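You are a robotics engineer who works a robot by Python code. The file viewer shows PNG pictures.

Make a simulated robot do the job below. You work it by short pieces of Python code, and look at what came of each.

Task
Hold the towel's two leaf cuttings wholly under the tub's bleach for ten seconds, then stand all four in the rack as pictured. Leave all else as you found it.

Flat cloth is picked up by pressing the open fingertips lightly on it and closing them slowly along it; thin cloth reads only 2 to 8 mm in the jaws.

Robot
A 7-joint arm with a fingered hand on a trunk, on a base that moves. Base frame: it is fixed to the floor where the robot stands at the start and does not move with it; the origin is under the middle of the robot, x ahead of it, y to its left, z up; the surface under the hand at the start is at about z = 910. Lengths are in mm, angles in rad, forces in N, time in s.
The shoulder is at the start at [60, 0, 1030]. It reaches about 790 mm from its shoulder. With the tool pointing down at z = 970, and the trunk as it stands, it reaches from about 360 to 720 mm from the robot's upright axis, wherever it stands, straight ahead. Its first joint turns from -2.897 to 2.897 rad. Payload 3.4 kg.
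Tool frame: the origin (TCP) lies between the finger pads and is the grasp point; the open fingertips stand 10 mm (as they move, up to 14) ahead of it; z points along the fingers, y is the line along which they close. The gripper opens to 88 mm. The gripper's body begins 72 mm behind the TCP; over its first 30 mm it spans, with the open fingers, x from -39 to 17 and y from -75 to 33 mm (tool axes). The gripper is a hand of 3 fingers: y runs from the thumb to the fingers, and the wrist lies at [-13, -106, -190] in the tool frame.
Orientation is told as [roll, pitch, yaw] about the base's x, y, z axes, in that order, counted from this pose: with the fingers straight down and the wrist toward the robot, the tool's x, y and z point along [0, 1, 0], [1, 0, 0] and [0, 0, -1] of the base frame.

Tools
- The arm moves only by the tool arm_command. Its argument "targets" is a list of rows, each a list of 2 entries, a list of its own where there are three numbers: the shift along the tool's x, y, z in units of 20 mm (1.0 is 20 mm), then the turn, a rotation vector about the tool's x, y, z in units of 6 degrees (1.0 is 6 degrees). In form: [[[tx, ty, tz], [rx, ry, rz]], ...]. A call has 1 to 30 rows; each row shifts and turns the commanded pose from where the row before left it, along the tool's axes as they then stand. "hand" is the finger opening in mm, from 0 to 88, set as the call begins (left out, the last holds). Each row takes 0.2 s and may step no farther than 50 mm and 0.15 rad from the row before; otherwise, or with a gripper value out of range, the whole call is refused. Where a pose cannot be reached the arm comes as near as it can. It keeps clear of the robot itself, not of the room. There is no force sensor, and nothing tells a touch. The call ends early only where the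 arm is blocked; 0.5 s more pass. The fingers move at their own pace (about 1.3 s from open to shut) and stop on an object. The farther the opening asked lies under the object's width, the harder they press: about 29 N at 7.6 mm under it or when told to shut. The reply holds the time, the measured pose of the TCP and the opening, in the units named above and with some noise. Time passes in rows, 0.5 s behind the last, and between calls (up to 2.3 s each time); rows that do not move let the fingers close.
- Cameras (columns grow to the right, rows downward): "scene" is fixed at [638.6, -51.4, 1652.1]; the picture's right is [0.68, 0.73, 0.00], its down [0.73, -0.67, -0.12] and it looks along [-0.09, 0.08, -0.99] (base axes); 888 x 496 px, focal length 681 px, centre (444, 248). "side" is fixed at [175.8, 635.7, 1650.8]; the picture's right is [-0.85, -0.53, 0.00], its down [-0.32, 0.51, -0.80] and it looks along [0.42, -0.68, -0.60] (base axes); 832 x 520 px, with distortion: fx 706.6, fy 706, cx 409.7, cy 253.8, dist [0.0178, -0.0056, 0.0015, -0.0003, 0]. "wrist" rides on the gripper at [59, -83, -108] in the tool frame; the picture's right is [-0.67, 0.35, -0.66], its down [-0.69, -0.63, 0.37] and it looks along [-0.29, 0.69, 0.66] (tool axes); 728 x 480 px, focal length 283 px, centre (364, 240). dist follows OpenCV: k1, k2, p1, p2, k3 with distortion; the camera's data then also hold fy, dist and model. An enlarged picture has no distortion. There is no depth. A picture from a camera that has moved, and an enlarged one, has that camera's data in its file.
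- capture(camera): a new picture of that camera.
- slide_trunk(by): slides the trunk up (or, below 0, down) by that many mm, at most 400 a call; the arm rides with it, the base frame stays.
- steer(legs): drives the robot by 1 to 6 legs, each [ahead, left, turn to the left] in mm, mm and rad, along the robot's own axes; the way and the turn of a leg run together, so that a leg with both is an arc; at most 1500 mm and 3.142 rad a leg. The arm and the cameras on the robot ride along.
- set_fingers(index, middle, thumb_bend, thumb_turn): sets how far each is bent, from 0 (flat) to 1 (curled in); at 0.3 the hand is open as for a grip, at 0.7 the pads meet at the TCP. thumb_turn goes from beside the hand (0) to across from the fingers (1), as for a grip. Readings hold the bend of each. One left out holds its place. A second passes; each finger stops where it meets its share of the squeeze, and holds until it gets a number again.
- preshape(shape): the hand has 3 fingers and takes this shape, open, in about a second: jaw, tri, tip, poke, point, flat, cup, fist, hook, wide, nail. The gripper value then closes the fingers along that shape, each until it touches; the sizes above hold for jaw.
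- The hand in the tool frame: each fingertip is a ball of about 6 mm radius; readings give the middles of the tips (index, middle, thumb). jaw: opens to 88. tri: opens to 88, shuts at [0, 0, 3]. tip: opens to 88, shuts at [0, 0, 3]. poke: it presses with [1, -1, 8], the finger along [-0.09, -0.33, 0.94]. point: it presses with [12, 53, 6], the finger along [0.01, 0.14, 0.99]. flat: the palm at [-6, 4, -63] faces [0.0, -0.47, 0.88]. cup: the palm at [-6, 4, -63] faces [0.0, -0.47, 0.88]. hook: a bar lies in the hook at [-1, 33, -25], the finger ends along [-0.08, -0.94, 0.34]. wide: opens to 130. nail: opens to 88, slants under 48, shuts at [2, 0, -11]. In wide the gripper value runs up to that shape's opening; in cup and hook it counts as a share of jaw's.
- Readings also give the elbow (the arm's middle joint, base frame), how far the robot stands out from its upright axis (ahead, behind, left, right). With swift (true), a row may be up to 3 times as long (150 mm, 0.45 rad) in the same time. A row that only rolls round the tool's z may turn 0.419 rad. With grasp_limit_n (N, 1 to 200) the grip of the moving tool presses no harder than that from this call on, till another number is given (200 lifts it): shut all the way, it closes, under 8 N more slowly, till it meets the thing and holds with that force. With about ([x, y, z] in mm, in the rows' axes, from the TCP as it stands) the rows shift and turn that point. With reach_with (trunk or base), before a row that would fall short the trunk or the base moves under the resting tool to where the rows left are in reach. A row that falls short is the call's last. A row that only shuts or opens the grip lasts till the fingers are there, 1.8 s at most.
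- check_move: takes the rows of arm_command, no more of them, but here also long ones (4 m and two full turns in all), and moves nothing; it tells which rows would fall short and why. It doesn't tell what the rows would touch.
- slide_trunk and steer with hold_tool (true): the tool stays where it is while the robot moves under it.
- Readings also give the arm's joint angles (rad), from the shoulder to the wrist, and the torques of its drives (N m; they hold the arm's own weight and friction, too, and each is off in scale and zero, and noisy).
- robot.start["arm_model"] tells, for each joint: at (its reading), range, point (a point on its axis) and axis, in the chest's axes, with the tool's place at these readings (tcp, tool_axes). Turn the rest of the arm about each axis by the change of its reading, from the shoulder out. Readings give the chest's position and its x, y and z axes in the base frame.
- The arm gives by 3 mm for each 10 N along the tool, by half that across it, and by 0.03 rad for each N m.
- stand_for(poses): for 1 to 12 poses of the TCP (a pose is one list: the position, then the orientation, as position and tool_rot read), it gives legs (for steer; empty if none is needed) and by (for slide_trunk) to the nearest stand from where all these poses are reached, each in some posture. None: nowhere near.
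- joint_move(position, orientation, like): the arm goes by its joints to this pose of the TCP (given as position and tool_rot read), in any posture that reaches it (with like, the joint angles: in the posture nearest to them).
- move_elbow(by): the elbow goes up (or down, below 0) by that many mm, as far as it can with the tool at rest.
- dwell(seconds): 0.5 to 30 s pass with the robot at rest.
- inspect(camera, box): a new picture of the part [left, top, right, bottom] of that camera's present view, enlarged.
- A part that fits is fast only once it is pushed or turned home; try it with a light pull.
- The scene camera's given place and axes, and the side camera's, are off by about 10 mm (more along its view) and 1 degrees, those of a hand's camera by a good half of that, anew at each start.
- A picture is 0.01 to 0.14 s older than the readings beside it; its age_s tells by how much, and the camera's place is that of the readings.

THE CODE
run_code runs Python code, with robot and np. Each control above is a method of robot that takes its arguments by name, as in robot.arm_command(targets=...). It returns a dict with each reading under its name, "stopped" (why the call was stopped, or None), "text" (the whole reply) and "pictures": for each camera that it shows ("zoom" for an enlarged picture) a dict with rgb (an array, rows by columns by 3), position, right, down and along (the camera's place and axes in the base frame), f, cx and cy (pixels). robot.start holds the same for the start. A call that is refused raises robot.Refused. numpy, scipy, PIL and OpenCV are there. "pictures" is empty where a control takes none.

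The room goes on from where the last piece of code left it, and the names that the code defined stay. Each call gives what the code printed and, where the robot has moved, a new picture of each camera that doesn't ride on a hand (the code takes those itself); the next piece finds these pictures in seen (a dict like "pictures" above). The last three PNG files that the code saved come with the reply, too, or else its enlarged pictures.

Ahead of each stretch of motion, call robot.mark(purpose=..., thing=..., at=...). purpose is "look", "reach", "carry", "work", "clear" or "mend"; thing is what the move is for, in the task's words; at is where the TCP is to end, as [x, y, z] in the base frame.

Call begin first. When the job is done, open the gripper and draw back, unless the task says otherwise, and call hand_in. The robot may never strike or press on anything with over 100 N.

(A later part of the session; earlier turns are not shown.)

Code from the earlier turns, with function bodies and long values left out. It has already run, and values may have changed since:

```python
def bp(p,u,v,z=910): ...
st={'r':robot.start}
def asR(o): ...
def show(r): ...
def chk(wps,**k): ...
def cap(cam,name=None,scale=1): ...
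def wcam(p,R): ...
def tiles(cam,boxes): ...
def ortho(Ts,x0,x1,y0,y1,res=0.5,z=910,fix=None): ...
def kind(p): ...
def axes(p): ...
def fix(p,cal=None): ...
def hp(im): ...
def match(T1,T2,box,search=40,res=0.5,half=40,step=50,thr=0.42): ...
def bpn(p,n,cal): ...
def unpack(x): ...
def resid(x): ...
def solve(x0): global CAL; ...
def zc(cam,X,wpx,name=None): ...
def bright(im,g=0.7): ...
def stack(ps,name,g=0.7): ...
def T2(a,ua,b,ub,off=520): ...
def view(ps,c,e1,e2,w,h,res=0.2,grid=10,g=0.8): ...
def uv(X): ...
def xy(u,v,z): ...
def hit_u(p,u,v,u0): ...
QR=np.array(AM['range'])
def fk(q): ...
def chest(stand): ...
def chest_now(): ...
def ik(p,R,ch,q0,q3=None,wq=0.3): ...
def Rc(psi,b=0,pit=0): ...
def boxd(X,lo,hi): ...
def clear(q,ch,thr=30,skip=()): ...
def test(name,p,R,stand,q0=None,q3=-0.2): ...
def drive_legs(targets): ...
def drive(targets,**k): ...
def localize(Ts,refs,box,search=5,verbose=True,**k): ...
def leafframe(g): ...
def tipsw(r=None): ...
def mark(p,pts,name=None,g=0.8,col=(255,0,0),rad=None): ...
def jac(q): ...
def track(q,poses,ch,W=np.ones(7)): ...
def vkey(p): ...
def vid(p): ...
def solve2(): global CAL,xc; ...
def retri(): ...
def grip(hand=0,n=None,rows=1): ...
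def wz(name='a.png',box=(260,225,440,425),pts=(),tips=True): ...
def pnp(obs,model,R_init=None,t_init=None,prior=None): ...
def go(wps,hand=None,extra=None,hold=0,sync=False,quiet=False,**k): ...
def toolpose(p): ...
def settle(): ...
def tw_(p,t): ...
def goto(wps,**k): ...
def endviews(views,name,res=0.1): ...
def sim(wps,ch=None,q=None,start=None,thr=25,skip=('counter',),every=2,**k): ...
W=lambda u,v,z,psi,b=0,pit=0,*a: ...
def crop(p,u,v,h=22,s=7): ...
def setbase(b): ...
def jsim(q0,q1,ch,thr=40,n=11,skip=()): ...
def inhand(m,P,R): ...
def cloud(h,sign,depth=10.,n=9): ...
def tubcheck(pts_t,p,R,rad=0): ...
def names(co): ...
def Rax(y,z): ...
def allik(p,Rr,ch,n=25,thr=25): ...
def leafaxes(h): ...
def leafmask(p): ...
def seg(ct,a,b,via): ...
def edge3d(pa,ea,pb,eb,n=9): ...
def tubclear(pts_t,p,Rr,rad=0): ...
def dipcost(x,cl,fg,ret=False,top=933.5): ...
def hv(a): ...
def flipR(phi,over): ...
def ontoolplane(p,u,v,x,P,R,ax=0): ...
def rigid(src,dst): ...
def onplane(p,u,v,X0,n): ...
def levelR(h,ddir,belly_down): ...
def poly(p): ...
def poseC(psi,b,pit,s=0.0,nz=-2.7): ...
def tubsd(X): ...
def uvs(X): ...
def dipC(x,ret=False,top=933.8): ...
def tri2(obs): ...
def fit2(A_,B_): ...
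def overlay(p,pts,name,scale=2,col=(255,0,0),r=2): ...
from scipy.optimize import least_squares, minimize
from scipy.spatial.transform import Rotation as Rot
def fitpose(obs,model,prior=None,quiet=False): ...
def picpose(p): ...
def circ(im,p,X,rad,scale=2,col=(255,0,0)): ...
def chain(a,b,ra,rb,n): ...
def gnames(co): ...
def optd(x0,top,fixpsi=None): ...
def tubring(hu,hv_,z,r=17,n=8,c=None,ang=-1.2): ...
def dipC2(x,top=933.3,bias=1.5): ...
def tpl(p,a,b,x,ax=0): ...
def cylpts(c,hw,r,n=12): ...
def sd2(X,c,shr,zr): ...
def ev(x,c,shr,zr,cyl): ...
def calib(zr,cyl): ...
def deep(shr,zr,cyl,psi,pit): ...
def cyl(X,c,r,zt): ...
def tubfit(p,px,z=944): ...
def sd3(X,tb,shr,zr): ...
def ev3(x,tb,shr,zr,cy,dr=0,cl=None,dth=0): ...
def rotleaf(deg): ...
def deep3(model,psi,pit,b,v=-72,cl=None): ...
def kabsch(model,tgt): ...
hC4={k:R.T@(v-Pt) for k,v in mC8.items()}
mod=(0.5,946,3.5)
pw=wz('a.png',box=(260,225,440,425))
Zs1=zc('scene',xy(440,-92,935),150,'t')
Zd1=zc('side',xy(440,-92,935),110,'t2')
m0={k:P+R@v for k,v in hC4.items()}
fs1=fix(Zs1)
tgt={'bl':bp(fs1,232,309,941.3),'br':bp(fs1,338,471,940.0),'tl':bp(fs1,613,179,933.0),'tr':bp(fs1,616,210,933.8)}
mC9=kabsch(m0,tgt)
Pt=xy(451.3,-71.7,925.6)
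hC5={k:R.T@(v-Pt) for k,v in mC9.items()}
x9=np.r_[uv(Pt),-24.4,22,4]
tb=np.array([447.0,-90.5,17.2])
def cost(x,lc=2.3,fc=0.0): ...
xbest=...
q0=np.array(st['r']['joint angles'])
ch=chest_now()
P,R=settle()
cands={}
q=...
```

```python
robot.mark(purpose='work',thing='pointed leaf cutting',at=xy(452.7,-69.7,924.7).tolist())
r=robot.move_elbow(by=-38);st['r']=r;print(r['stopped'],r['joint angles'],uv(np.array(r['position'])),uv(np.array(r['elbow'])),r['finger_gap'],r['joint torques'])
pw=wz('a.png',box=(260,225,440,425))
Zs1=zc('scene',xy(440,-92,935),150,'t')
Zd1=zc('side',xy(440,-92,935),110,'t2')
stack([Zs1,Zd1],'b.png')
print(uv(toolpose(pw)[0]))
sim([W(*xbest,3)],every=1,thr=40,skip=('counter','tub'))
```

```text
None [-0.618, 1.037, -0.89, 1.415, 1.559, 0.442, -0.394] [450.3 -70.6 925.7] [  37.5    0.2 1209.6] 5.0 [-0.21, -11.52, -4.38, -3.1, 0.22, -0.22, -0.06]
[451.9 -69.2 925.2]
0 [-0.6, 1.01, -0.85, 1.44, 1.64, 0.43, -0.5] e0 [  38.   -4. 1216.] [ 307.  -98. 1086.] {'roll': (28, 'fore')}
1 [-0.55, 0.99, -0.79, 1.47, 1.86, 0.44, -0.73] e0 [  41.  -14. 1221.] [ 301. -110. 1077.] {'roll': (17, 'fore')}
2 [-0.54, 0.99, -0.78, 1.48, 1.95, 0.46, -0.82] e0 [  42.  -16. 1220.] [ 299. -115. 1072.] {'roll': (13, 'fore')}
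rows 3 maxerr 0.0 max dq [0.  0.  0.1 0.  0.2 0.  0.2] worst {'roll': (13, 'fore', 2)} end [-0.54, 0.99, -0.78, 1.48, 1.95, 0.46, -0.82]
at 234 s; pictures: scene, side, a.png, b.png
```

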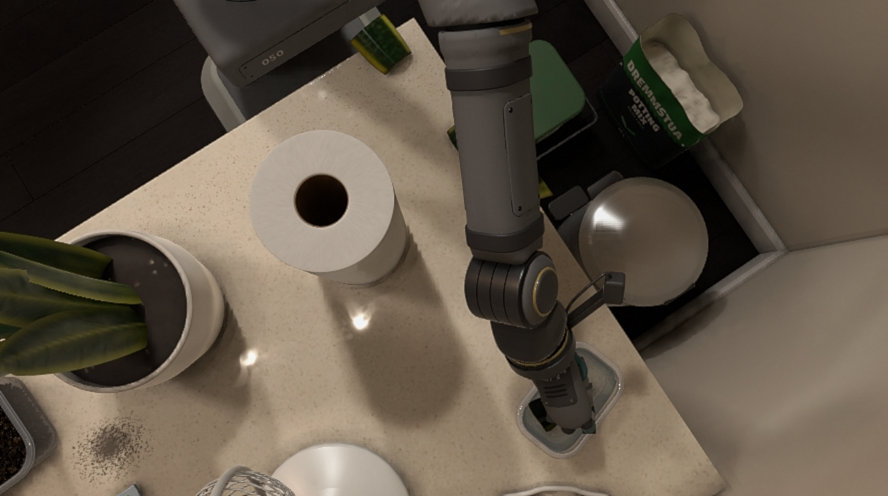

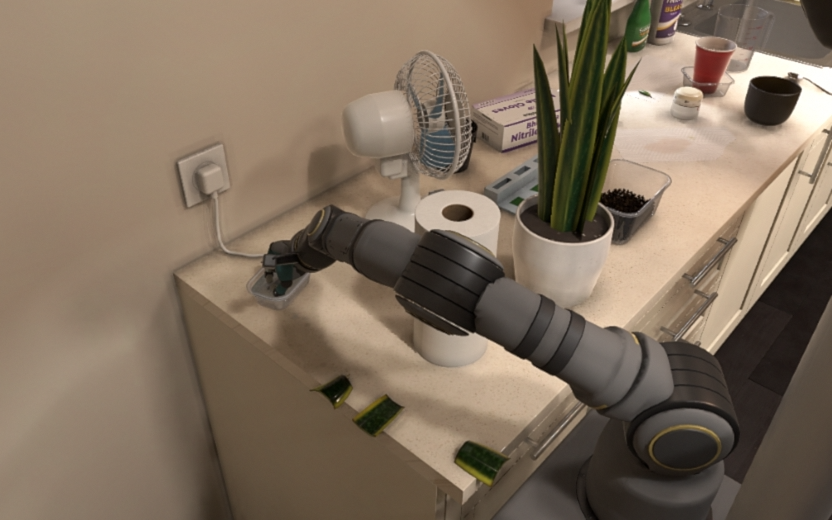

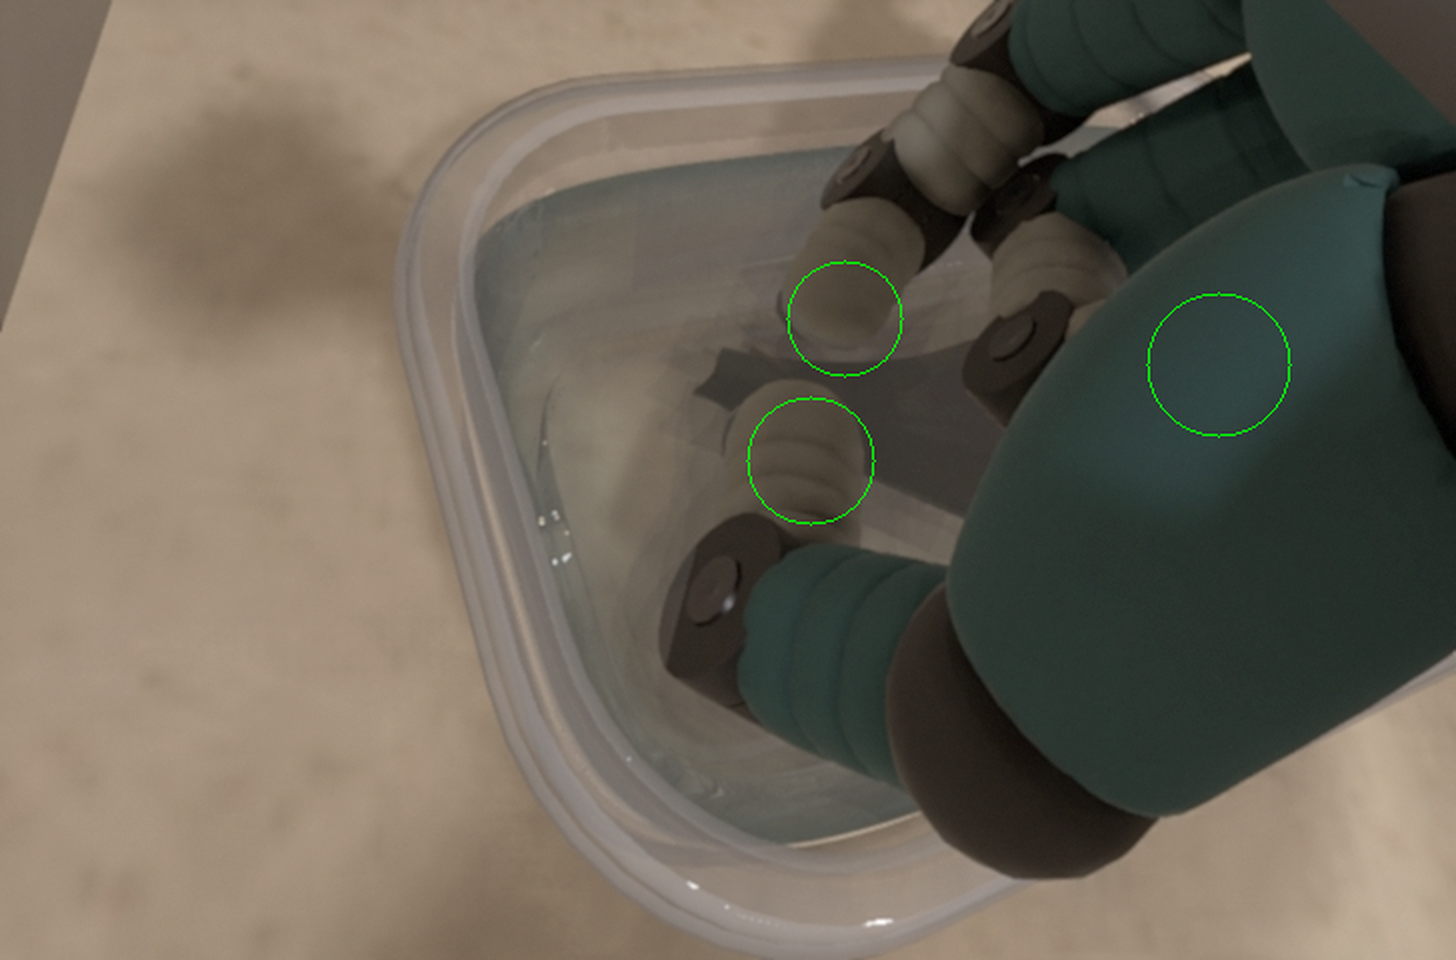

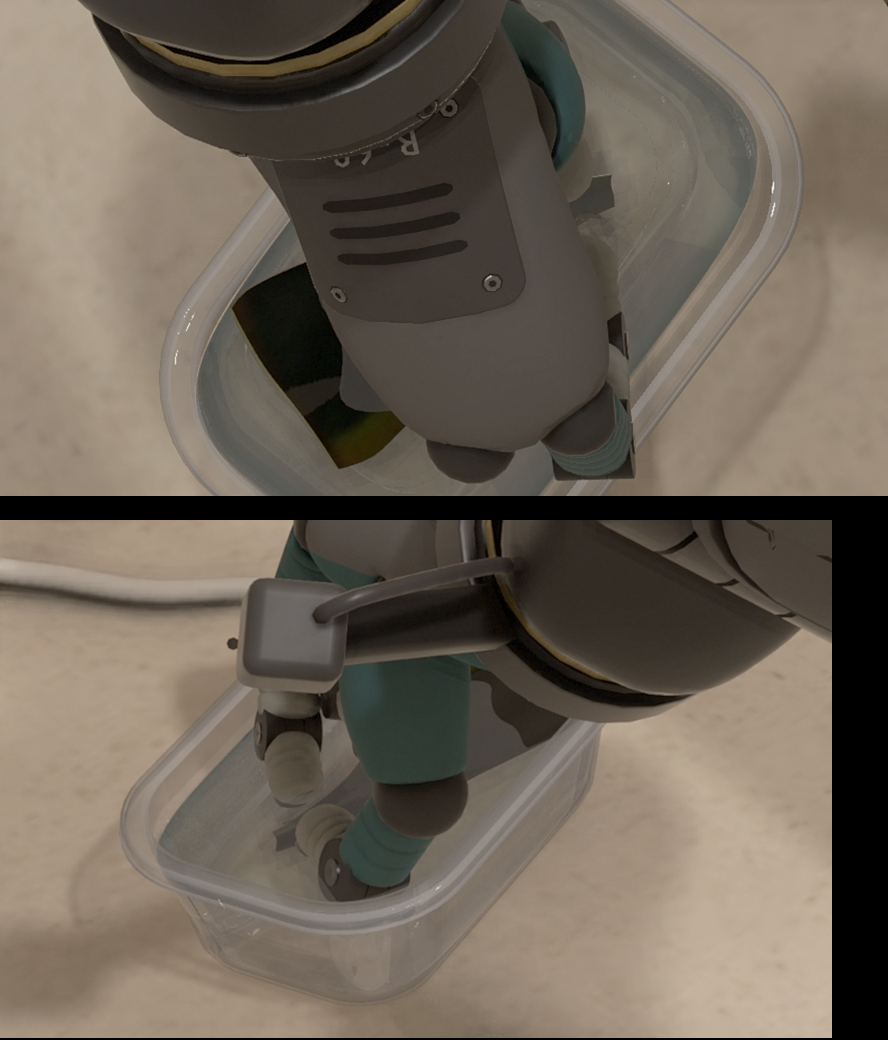

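```python
wps=[W(452.8,-68.3,926.4,-21.8,23.5,5,2),W(453.4,-67.5,925.8,-21.6,32,6.3,1.0),W(453.4,-67.5,924.4,-21.9,32.2,6.3,1.5)]
sim(wps,every=10,thr=40,skip=('counter','tub'))
goto(wps)
pw=wz('a.png',box=(260,225,440,425))
Zs1=zc('scene',xy(440,-92,935),150,'t')
Zd1=zc('side',xy(440,-92,935),110,'t2')
stack([Zs1,Zd1],'b.png');print(st['r']['fingertips'])
```

```text
0 [-0.61, 1.03, -0.88, 1.42, 1.59, 0.44, -0.44] e0 [  38.   -0. 1213.] [ 309.  -95. 1089.] {'roll': (31, 'fore')}
4 [-0.52, 0.99, -0.77, 1.49, 2.02, 0.48, -0.86] e0 [  43.  -18. 1220.] [ 297. -118. 1067.] {'roll': (10, 'fore')}
rows 5 maxerr 0.0 max dq [0.  0.  0.1 0.  0.2 0.  0.2] worst {'roll': (10, 'fore', 3)} end [-0.52, 0.99, -0.77, 1.49, 2.02, 0.48, -0.86]
t 234.8 stopped None gap 5.0 q [-0.534, 0.991, -0.787, 1.497, 2.018, 0.499, -0.86] 
 uv [452.2 -68.9 925.5] err [-1.2 -1.4  1.1] rot err [-0.4 -0.1  0.4] elbow [  41.  -17. 1219.] 
 tips [[455.4, -72.7, 938.1], [433.6, -94.9, 962.0], [439.1, -67.6, 935.7]] tq [0.59, -9.92, -2.98, -2.56, -0.01, 0.06, -0.02]
[[4.6, 5.7, -11.3], [-7.1, -2.4, -47.9], [2.4, -11.4, -11.9]]
at 235 s; pictures: scene, side, a.png, b.png
```

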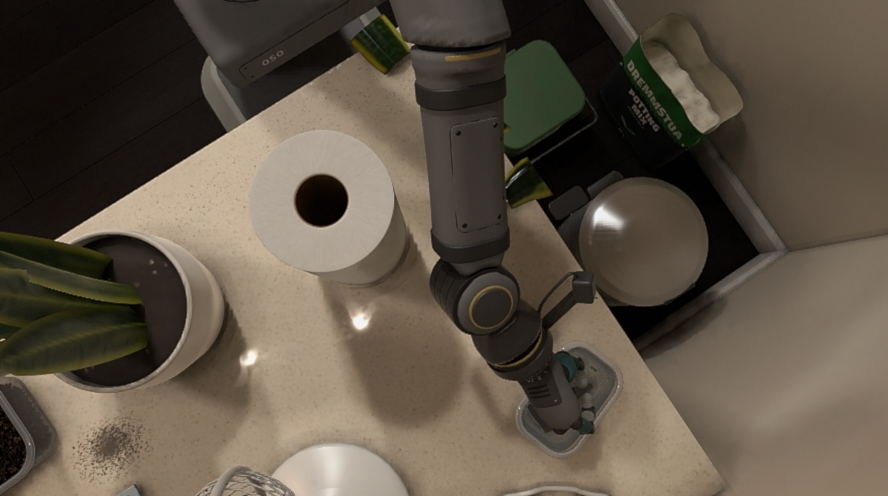

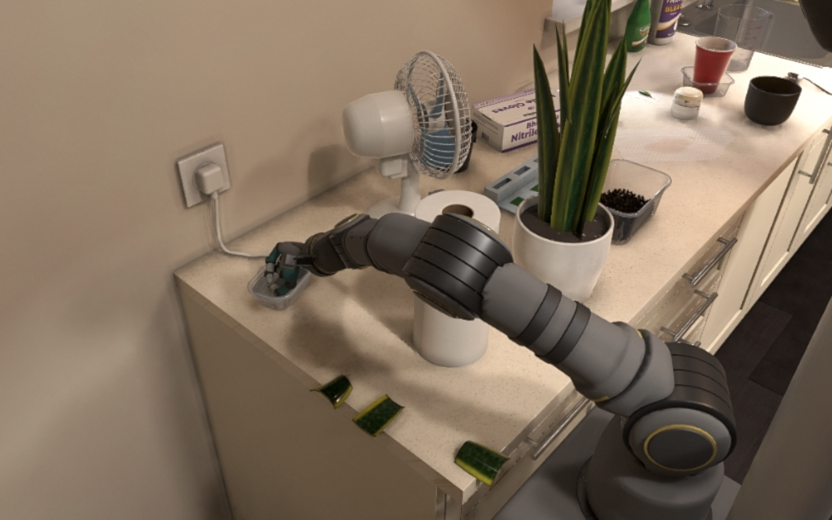

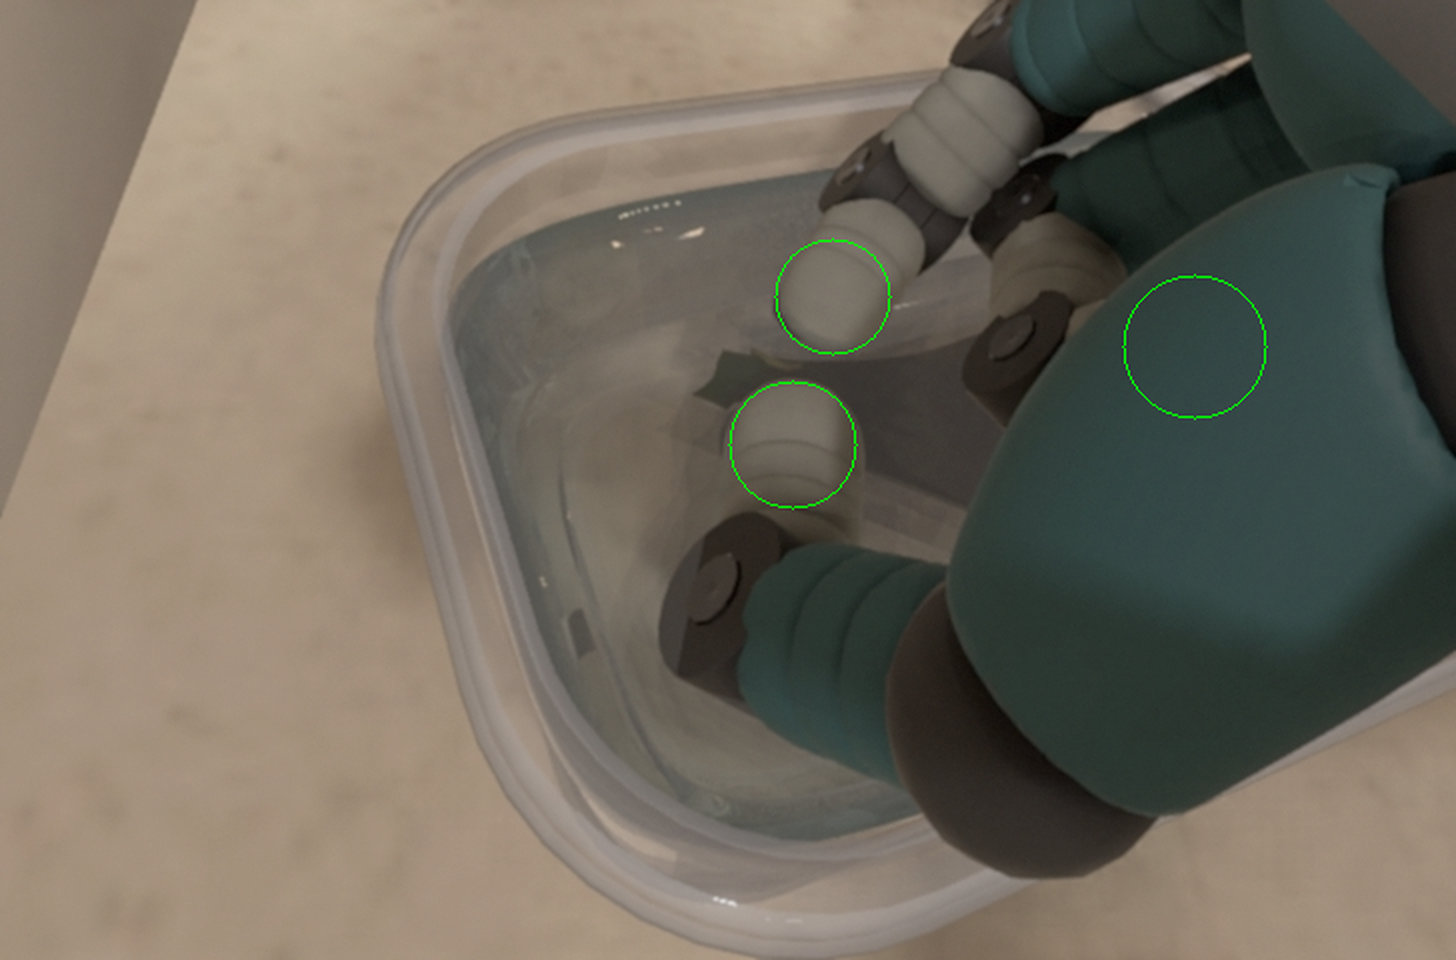

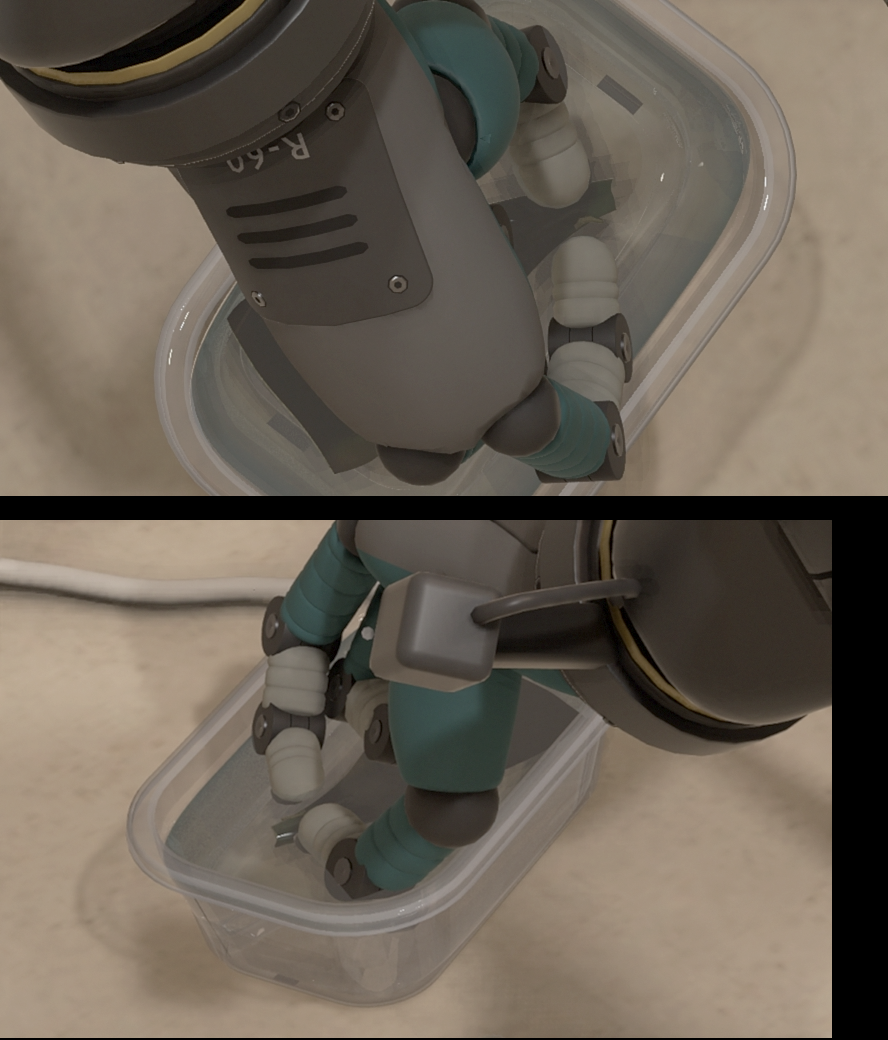

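```python
print('tip before',uv(tri2([(Zs1,611,179),(Zd1,277,327)])),uv(tri2([(Zs1,615,211),(Zd1,273,309)])))
robot.mark(purpose='work',thing='pointed leaf cutting',at=xy(452.3,-69,925.3).tolist())
r=robot.dwell(seconds=4);st['r']=r;print(r['t'],r['finger_gap'],r['fingertips'],r['joint torques'])
pw=wz('a.png',box=(260,225,440,425))
Zs1=zc('scene',xy(440,-92,935),150,'t')
Zd1=zc('side',xy(440,-92,935),110,'t2')
stack([Zs1,Zd1],'b.png')
Zs3=zc('scene',xy(443,-128,935),62,'t4');Zd2=zc('side',xy(440,-90,936),70,'t3')
stack([Zs3,Zd2],'c.png')
```

```text
tip before [446.8 -60.1 932.1] [451.6 -62.8 932.6]
238.8 5.0 [[4.6, 5.7, -11.3], [-7.1, -2.4, -47.9], [2.4, -11.4, -11.9]] [0.31, -10.24, -3.27, -2.2, -0.04, -0.09, -0.1]
at 239 s; pictures: scene, side, a.png, b.png, c.png
```

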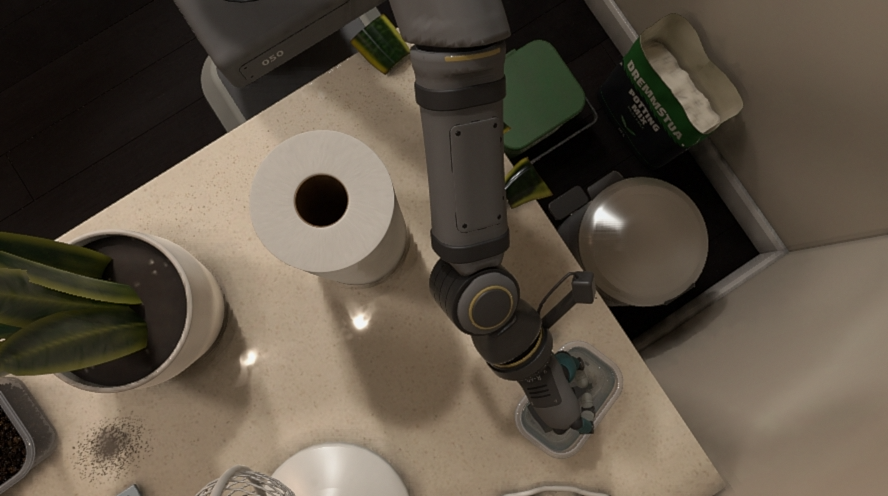

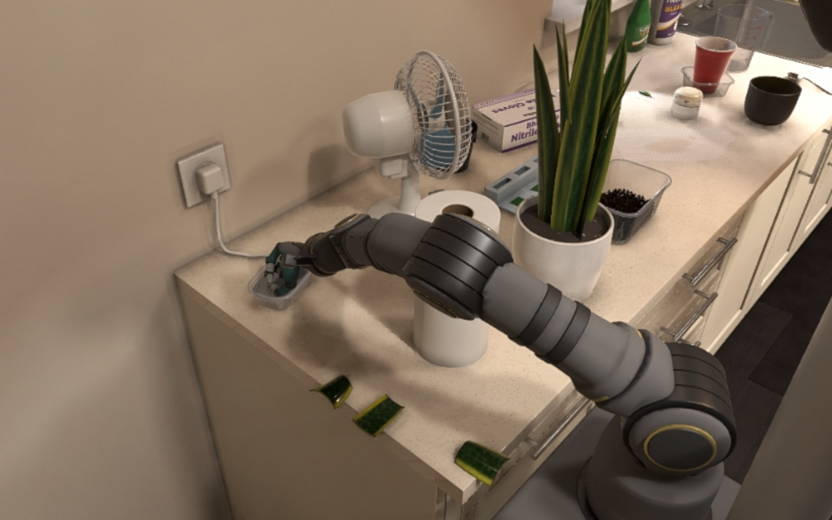

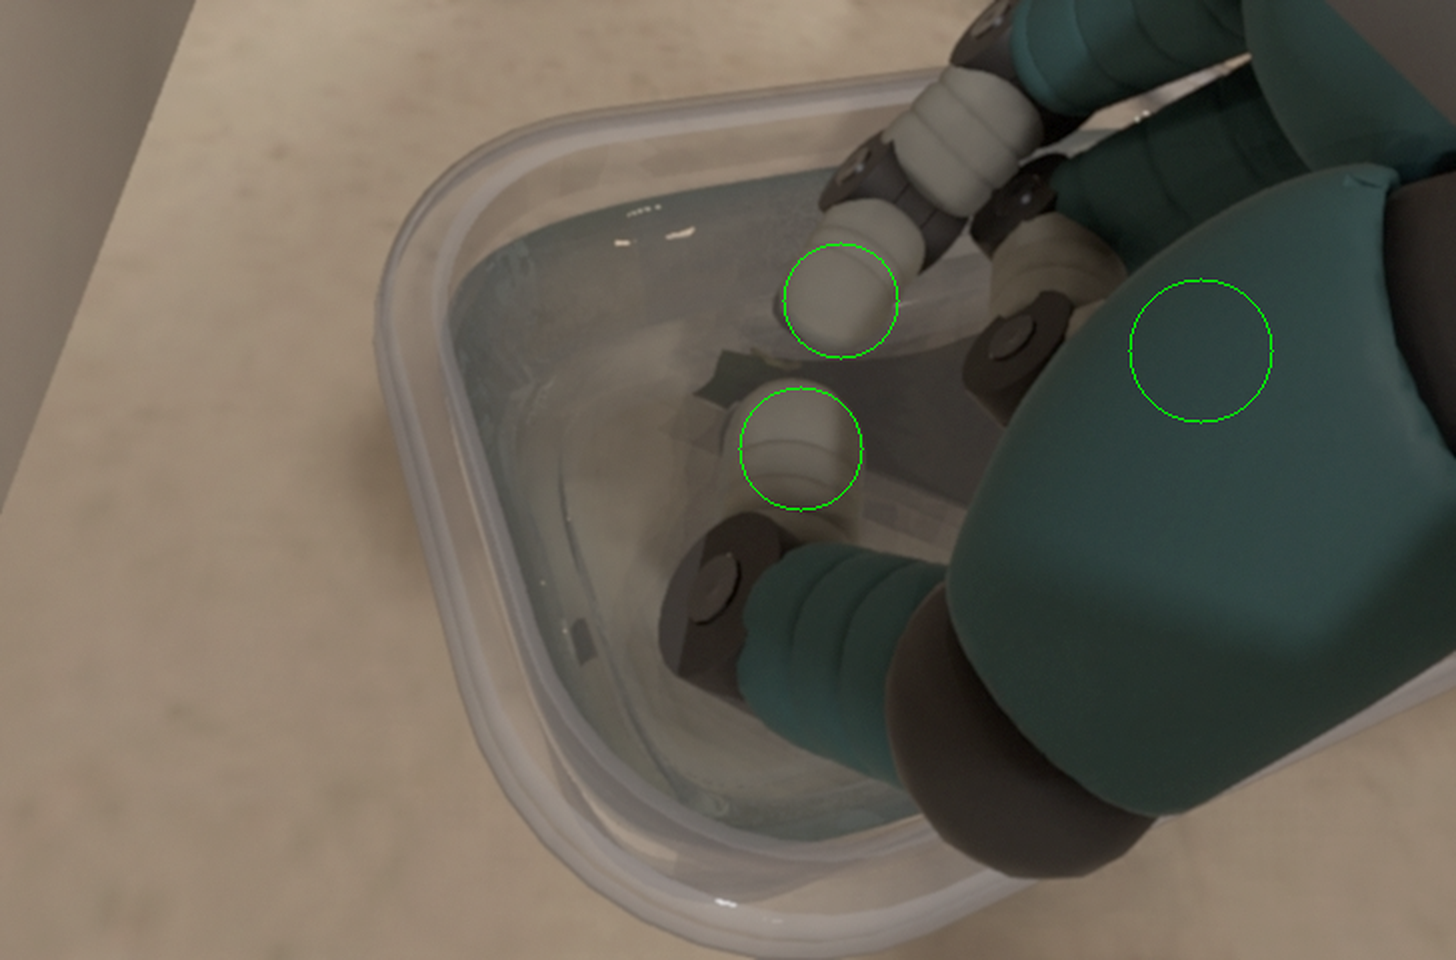

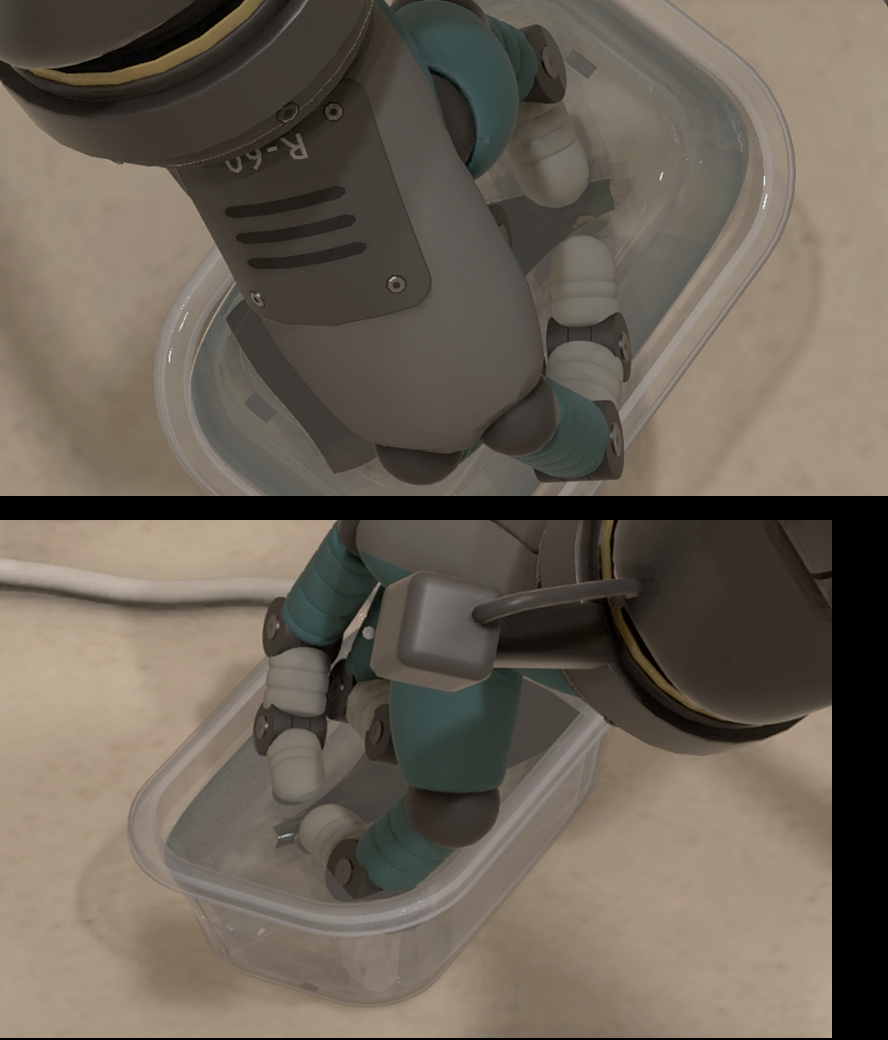

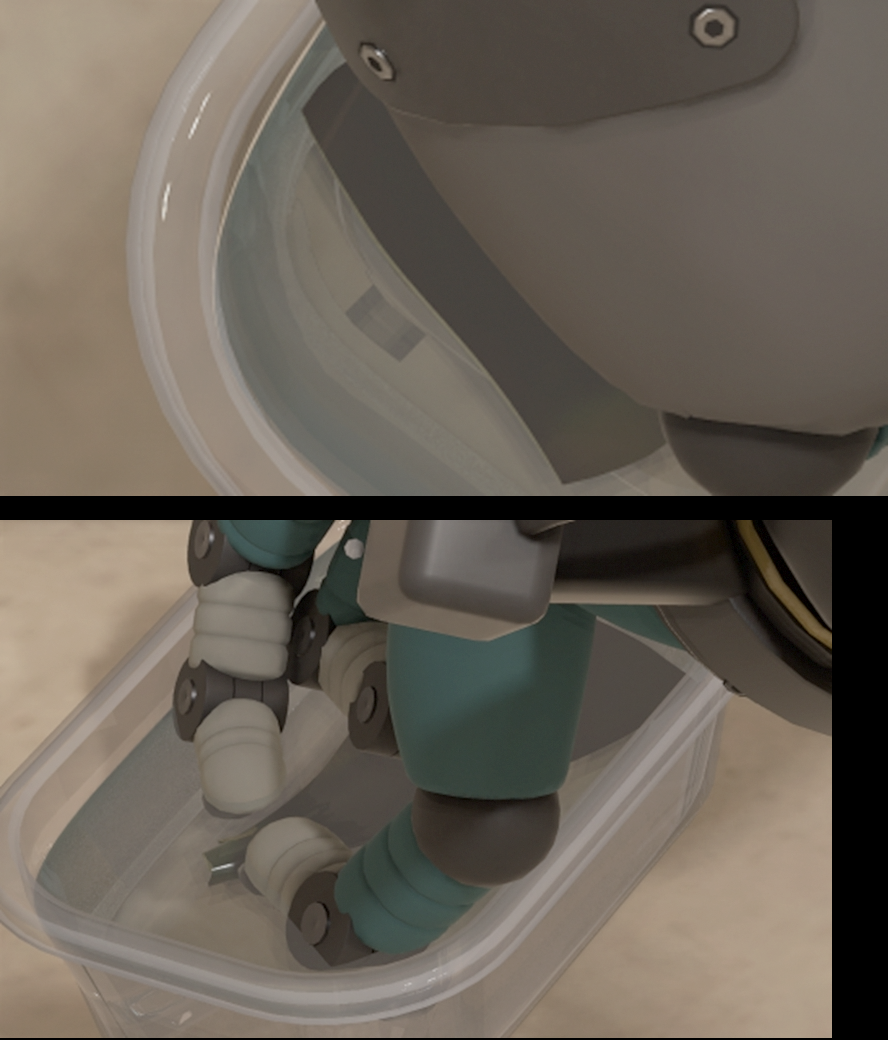

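```python
r=robot.dwell(seconds=6.5);st['r']=r;print(r['t'],r['finger_gap'],r['fingertips'],r['joint torques'])
pw=wz('a.png',box=(260,225,440,425))
Zs3=zc('scene',xy(445,-95,935),125,'t4');Zd2=zc('side',xy(440,-90,936),70,'t3')
stack([Zs3,Zd2],'c.png')
```

```text
245.3 5.0 [[4.6, 5.7, -11.3], [-7.1, -2.4, -47.9], [2.4, -11.4, -11.9]] [0.41, -10.28, -3.24, -2.32, -0.04, -0.07, -0.09]
at 245 s; pictures: scene, side, a.png, c.png
```

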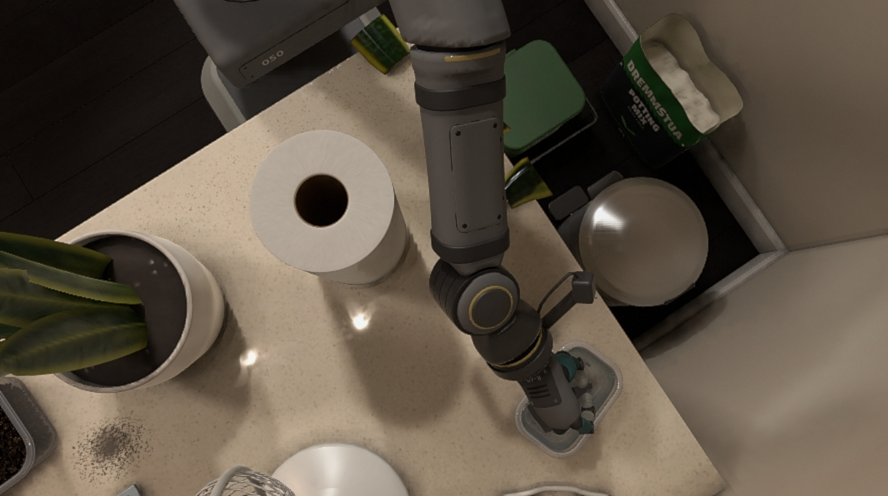

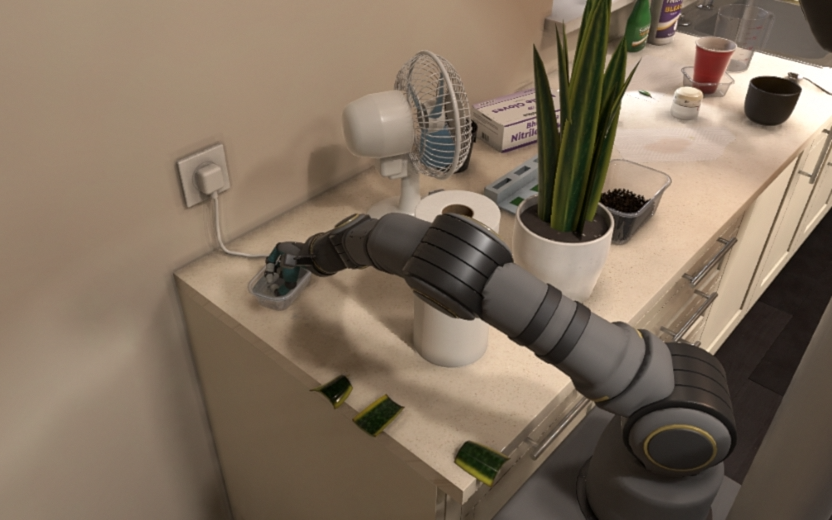

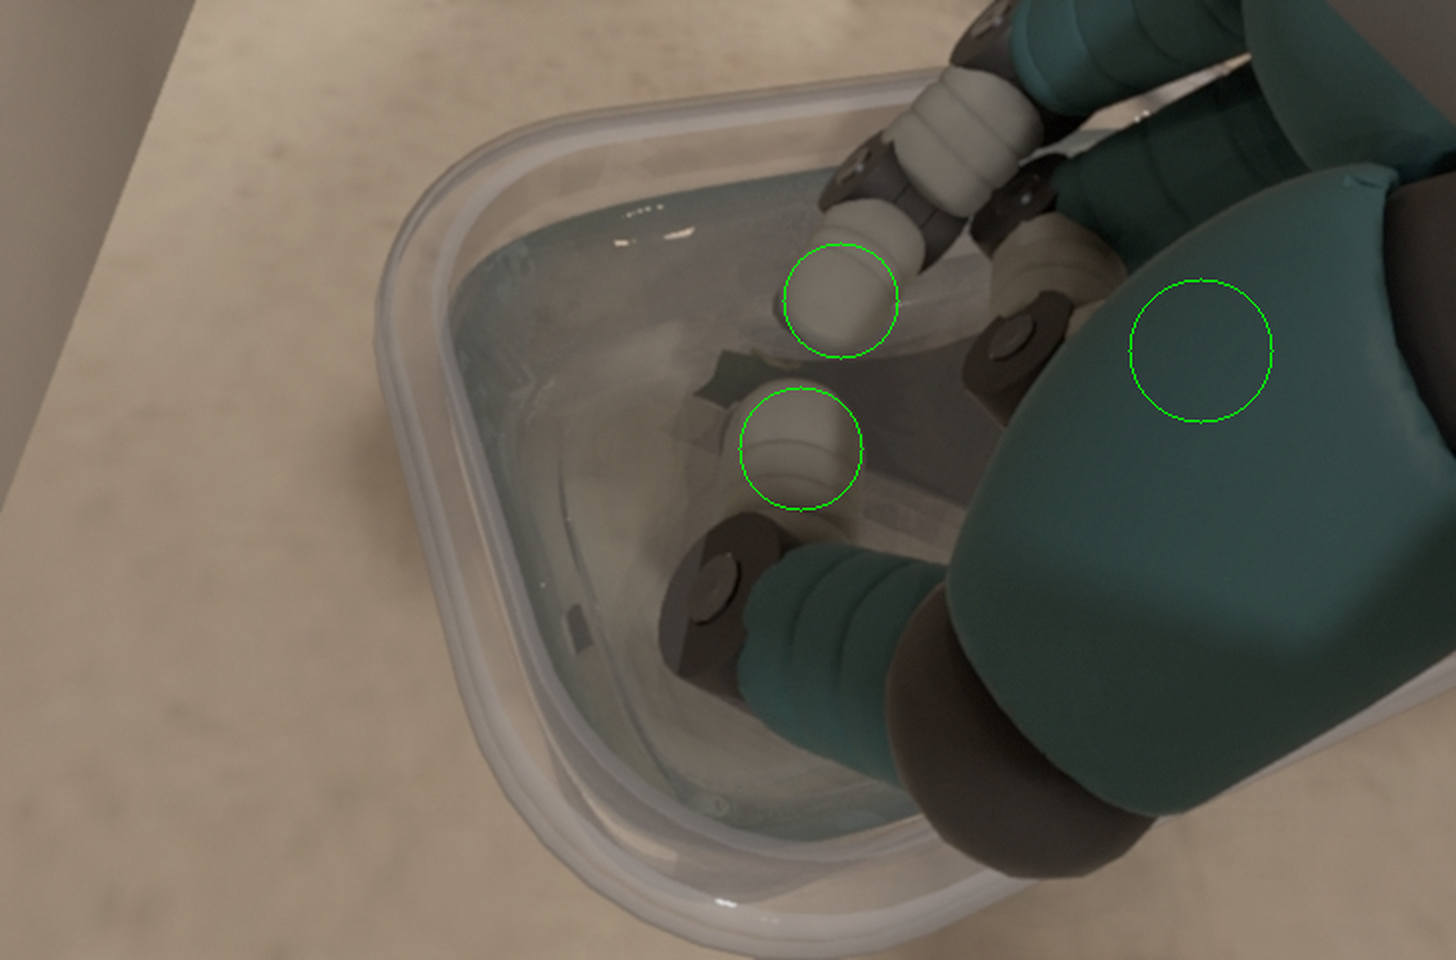

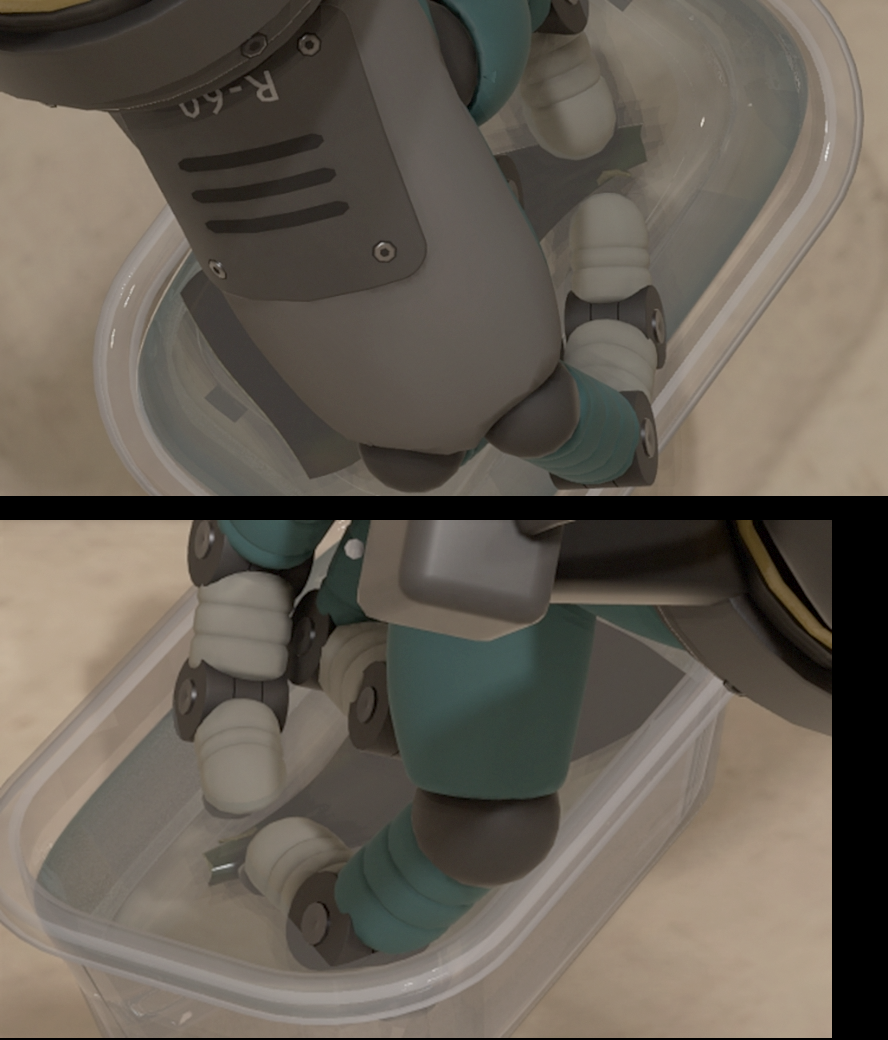

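```python
WR=np.array([-13,-106,-190.])
def Ww(u,v,z,psi,b,pit,*a):
    """waypoint given by the wrist's place"""
    p=uv(xy(u,v,z)-Rc(psi,b,pit)@WR);return W(*p,psi,b,pit,*a)
wpsA=[W(452.3,-68.5,940,-22,32,6.3,6),W(451,-66,968,-22,30,6,14)]
wpsB=[Ww(235,-55,1140,-12,22,4),Ww(140,-70,1200,15,20,4),Ww(75,-170,1205,48,24,5),Ww(45,-275,1150,70,30,6),W(-17,-130,950,72,32,6.3,25)]
for w in wpsB: print(uv(w[0]))
sim(wpsA+wpsB+[W(-17,-130,908,72,32,6.3,10)],every=2,thr=45)
```

```text
[368.1  -1.2 976. ]
[ 235.7   32.8 1033.3]
[  93.5  -22.3 1045.8]
[  -6.3 -123.  1002.5]
[ -17. -130.  950.]
0 [-0.53, 0.98, -0.79, 1.5, 2.0, 0.5, -0.85] e0 [  42.  -17. 1220.] [ 297. -120. 1071.] {'roll': (9, 'fore'), 'tub': (-5, 'hand10')}
2 [-0.54, 0.95, -0.79, 1.5, 1.95, 0.49, -0.8] e0 [  38.  -17. 1227.] [ 296. -118. 1083.] {'roll': (9, 'fore'), 'tub': (5, 'hand10')}
4 [-0.57, 0.9, -0.82, 1.5, 1.77, 0.47, -0.65] e0 [  29.  -16. 1240.] [ 297. -112. 1111.] {'roll': (13, 'fore'), 'tub': (29, 'hand10')}
6 [-0.76, 0.74, -0.87, 1.71, 1.65, 0.45, -0.72] e0 [ -11.   -0. 1274.] [ 257.  -75. 1132.] {'roll': (31, 'fore'), 'tub': (39, 'hand10')}
8 [-0.93, 0.5, -0.93, 1.94, 1.55, 0.45, -0.88] e0 [ -61.  -13. 1314.] [ 205.  -61. 1157.] {'roll': (29, 'hand0')}
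10 [-1.11, 0.19, -1.02, 2.13, 1.27, 0.46, -0.95] e0 [-113.  -67. 1349.] [ 155.  -68. 1189.] {'roll': (34, 'hand0')}
12 [-1.14, -0.14, -1.06, 2.27, 0.91, 0.52, -0.96] e0 [-150. -144. 1356.] [ 118. -103. 1202.] {'roll': (24, 'hand1')}
14 [-1.01, -0.36, -1.04, 2.37, 0.67, 0.71, -1.04] e0 [-185. -193. 1346.] [  90. -147. 1204.] {'roll': (12, 'hand2')}
16 [-0.92, -0.49, -1.12, 2.42, 0.49, 0.96, -1.19] e0 [-210. -218. 1333.] [  68. -194. 1194.] {'roll': (9, 'hand2')}
18 [-0.94, -0.51, -1.38, 2.42, 0.32, 1.2, -1.43] e0 [-214. -230. 1327.] [  52. -251. 1164.] {'roll': (28, 'hand2')}
20 [-1.13, -0.53, -1.71, 2.41, 0.18, 1.24, -1.58] e0 [-197. -249. 1319.] [  44. -278. 1122.] {'leaves': (39, 'hand0')}
22 [-1.3, -0.61, -1.93, 2.41, 0.09, 1.16, -1.59] e0 [-181. -275. 1302.] [  43. -282. 1085.] {'pot': (35, 'hand0'), 'leaves': (40, 'hand0')}
24 [-1.37, -0.67, -2.02, 2.4, 0.04, 1.1, -1.59] e0 [-173. -289. 1291.] [  43. -282. 1066.] {'pot': (29, 'hand0'), 'leaves': (42, 'hand0')}
26 [-1.42, -0.72, -2.08, 2.4, -0.0, 1.06, -1.58] e0 [-168. -299. 1281.] [  43. -282. 1051.] {'pot': (27, 'hand0'), 'leaves': (43, 'hand0'), 'cab': (39, 'hand10'), 'plat': (40, 'hand8')}
rows 27 maxerr 0.0 max dq [0.1 0.2 0.2 0.1 0.2 0.1 0.1] worst {'roll': (9, 'fore', 0), 'tub': (-5, 'hand10', 0), 'leaves': (39, 'hand0', 20), 'pot': (27, 'hand0', 25), 'cab': (39, 'hand10', 26), 'plat': (40, 'hand8', 26)} end [-1.42, -0.72, -2.08, 2.4, -0.0, 1.06, -1.58]
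at 245 s; pictures: none, as the robot has not moved
```

```python
robot.mark(purpose='carry',thing='pointed leaf cutting',at=xy(451,-66,968).tolist())
goto([W(452.3,-68.5,938,-22,32,6.3,5),W(451,-66,968,-22,30,6,14)])
pw=wz('a.png',box=(260,225,440,425))
Zs1=zc('scene',xy(445,-95,960),150,'t')
Zd1=zc('side',xy(445,-95,955),110,'t2')
stack([Zs1,Zd1],'b.png');print(st['r']['fingertips'])
```

```text
t 246.9 stopped None gap 1.6 q [-0.569, 0.89, -0.819, 1.497, 1.752, 0.466, -0.641] 
 uv [451.2 -65.3 967.7] err [ 0.2  0.7 -0.3] rot err [ 0.  -0.3 -0.1] elbow [  27.  -19. 1243.] 
 tips [[451.8, -68.0, 979.6], [433.4, -89.1, 1003.8], [440.2, -64.8, 978.0]] tq [-0.19, -11.99, -3.78, -3.73, 0.18, -0.09, 0.05]
[[4.0, 2.8, -11.2], [-6.7, -2.5, -46.2], [2.0, -9.1, -11.8]]
at 247 s; pictures: scene, side, a.png, b.png
```

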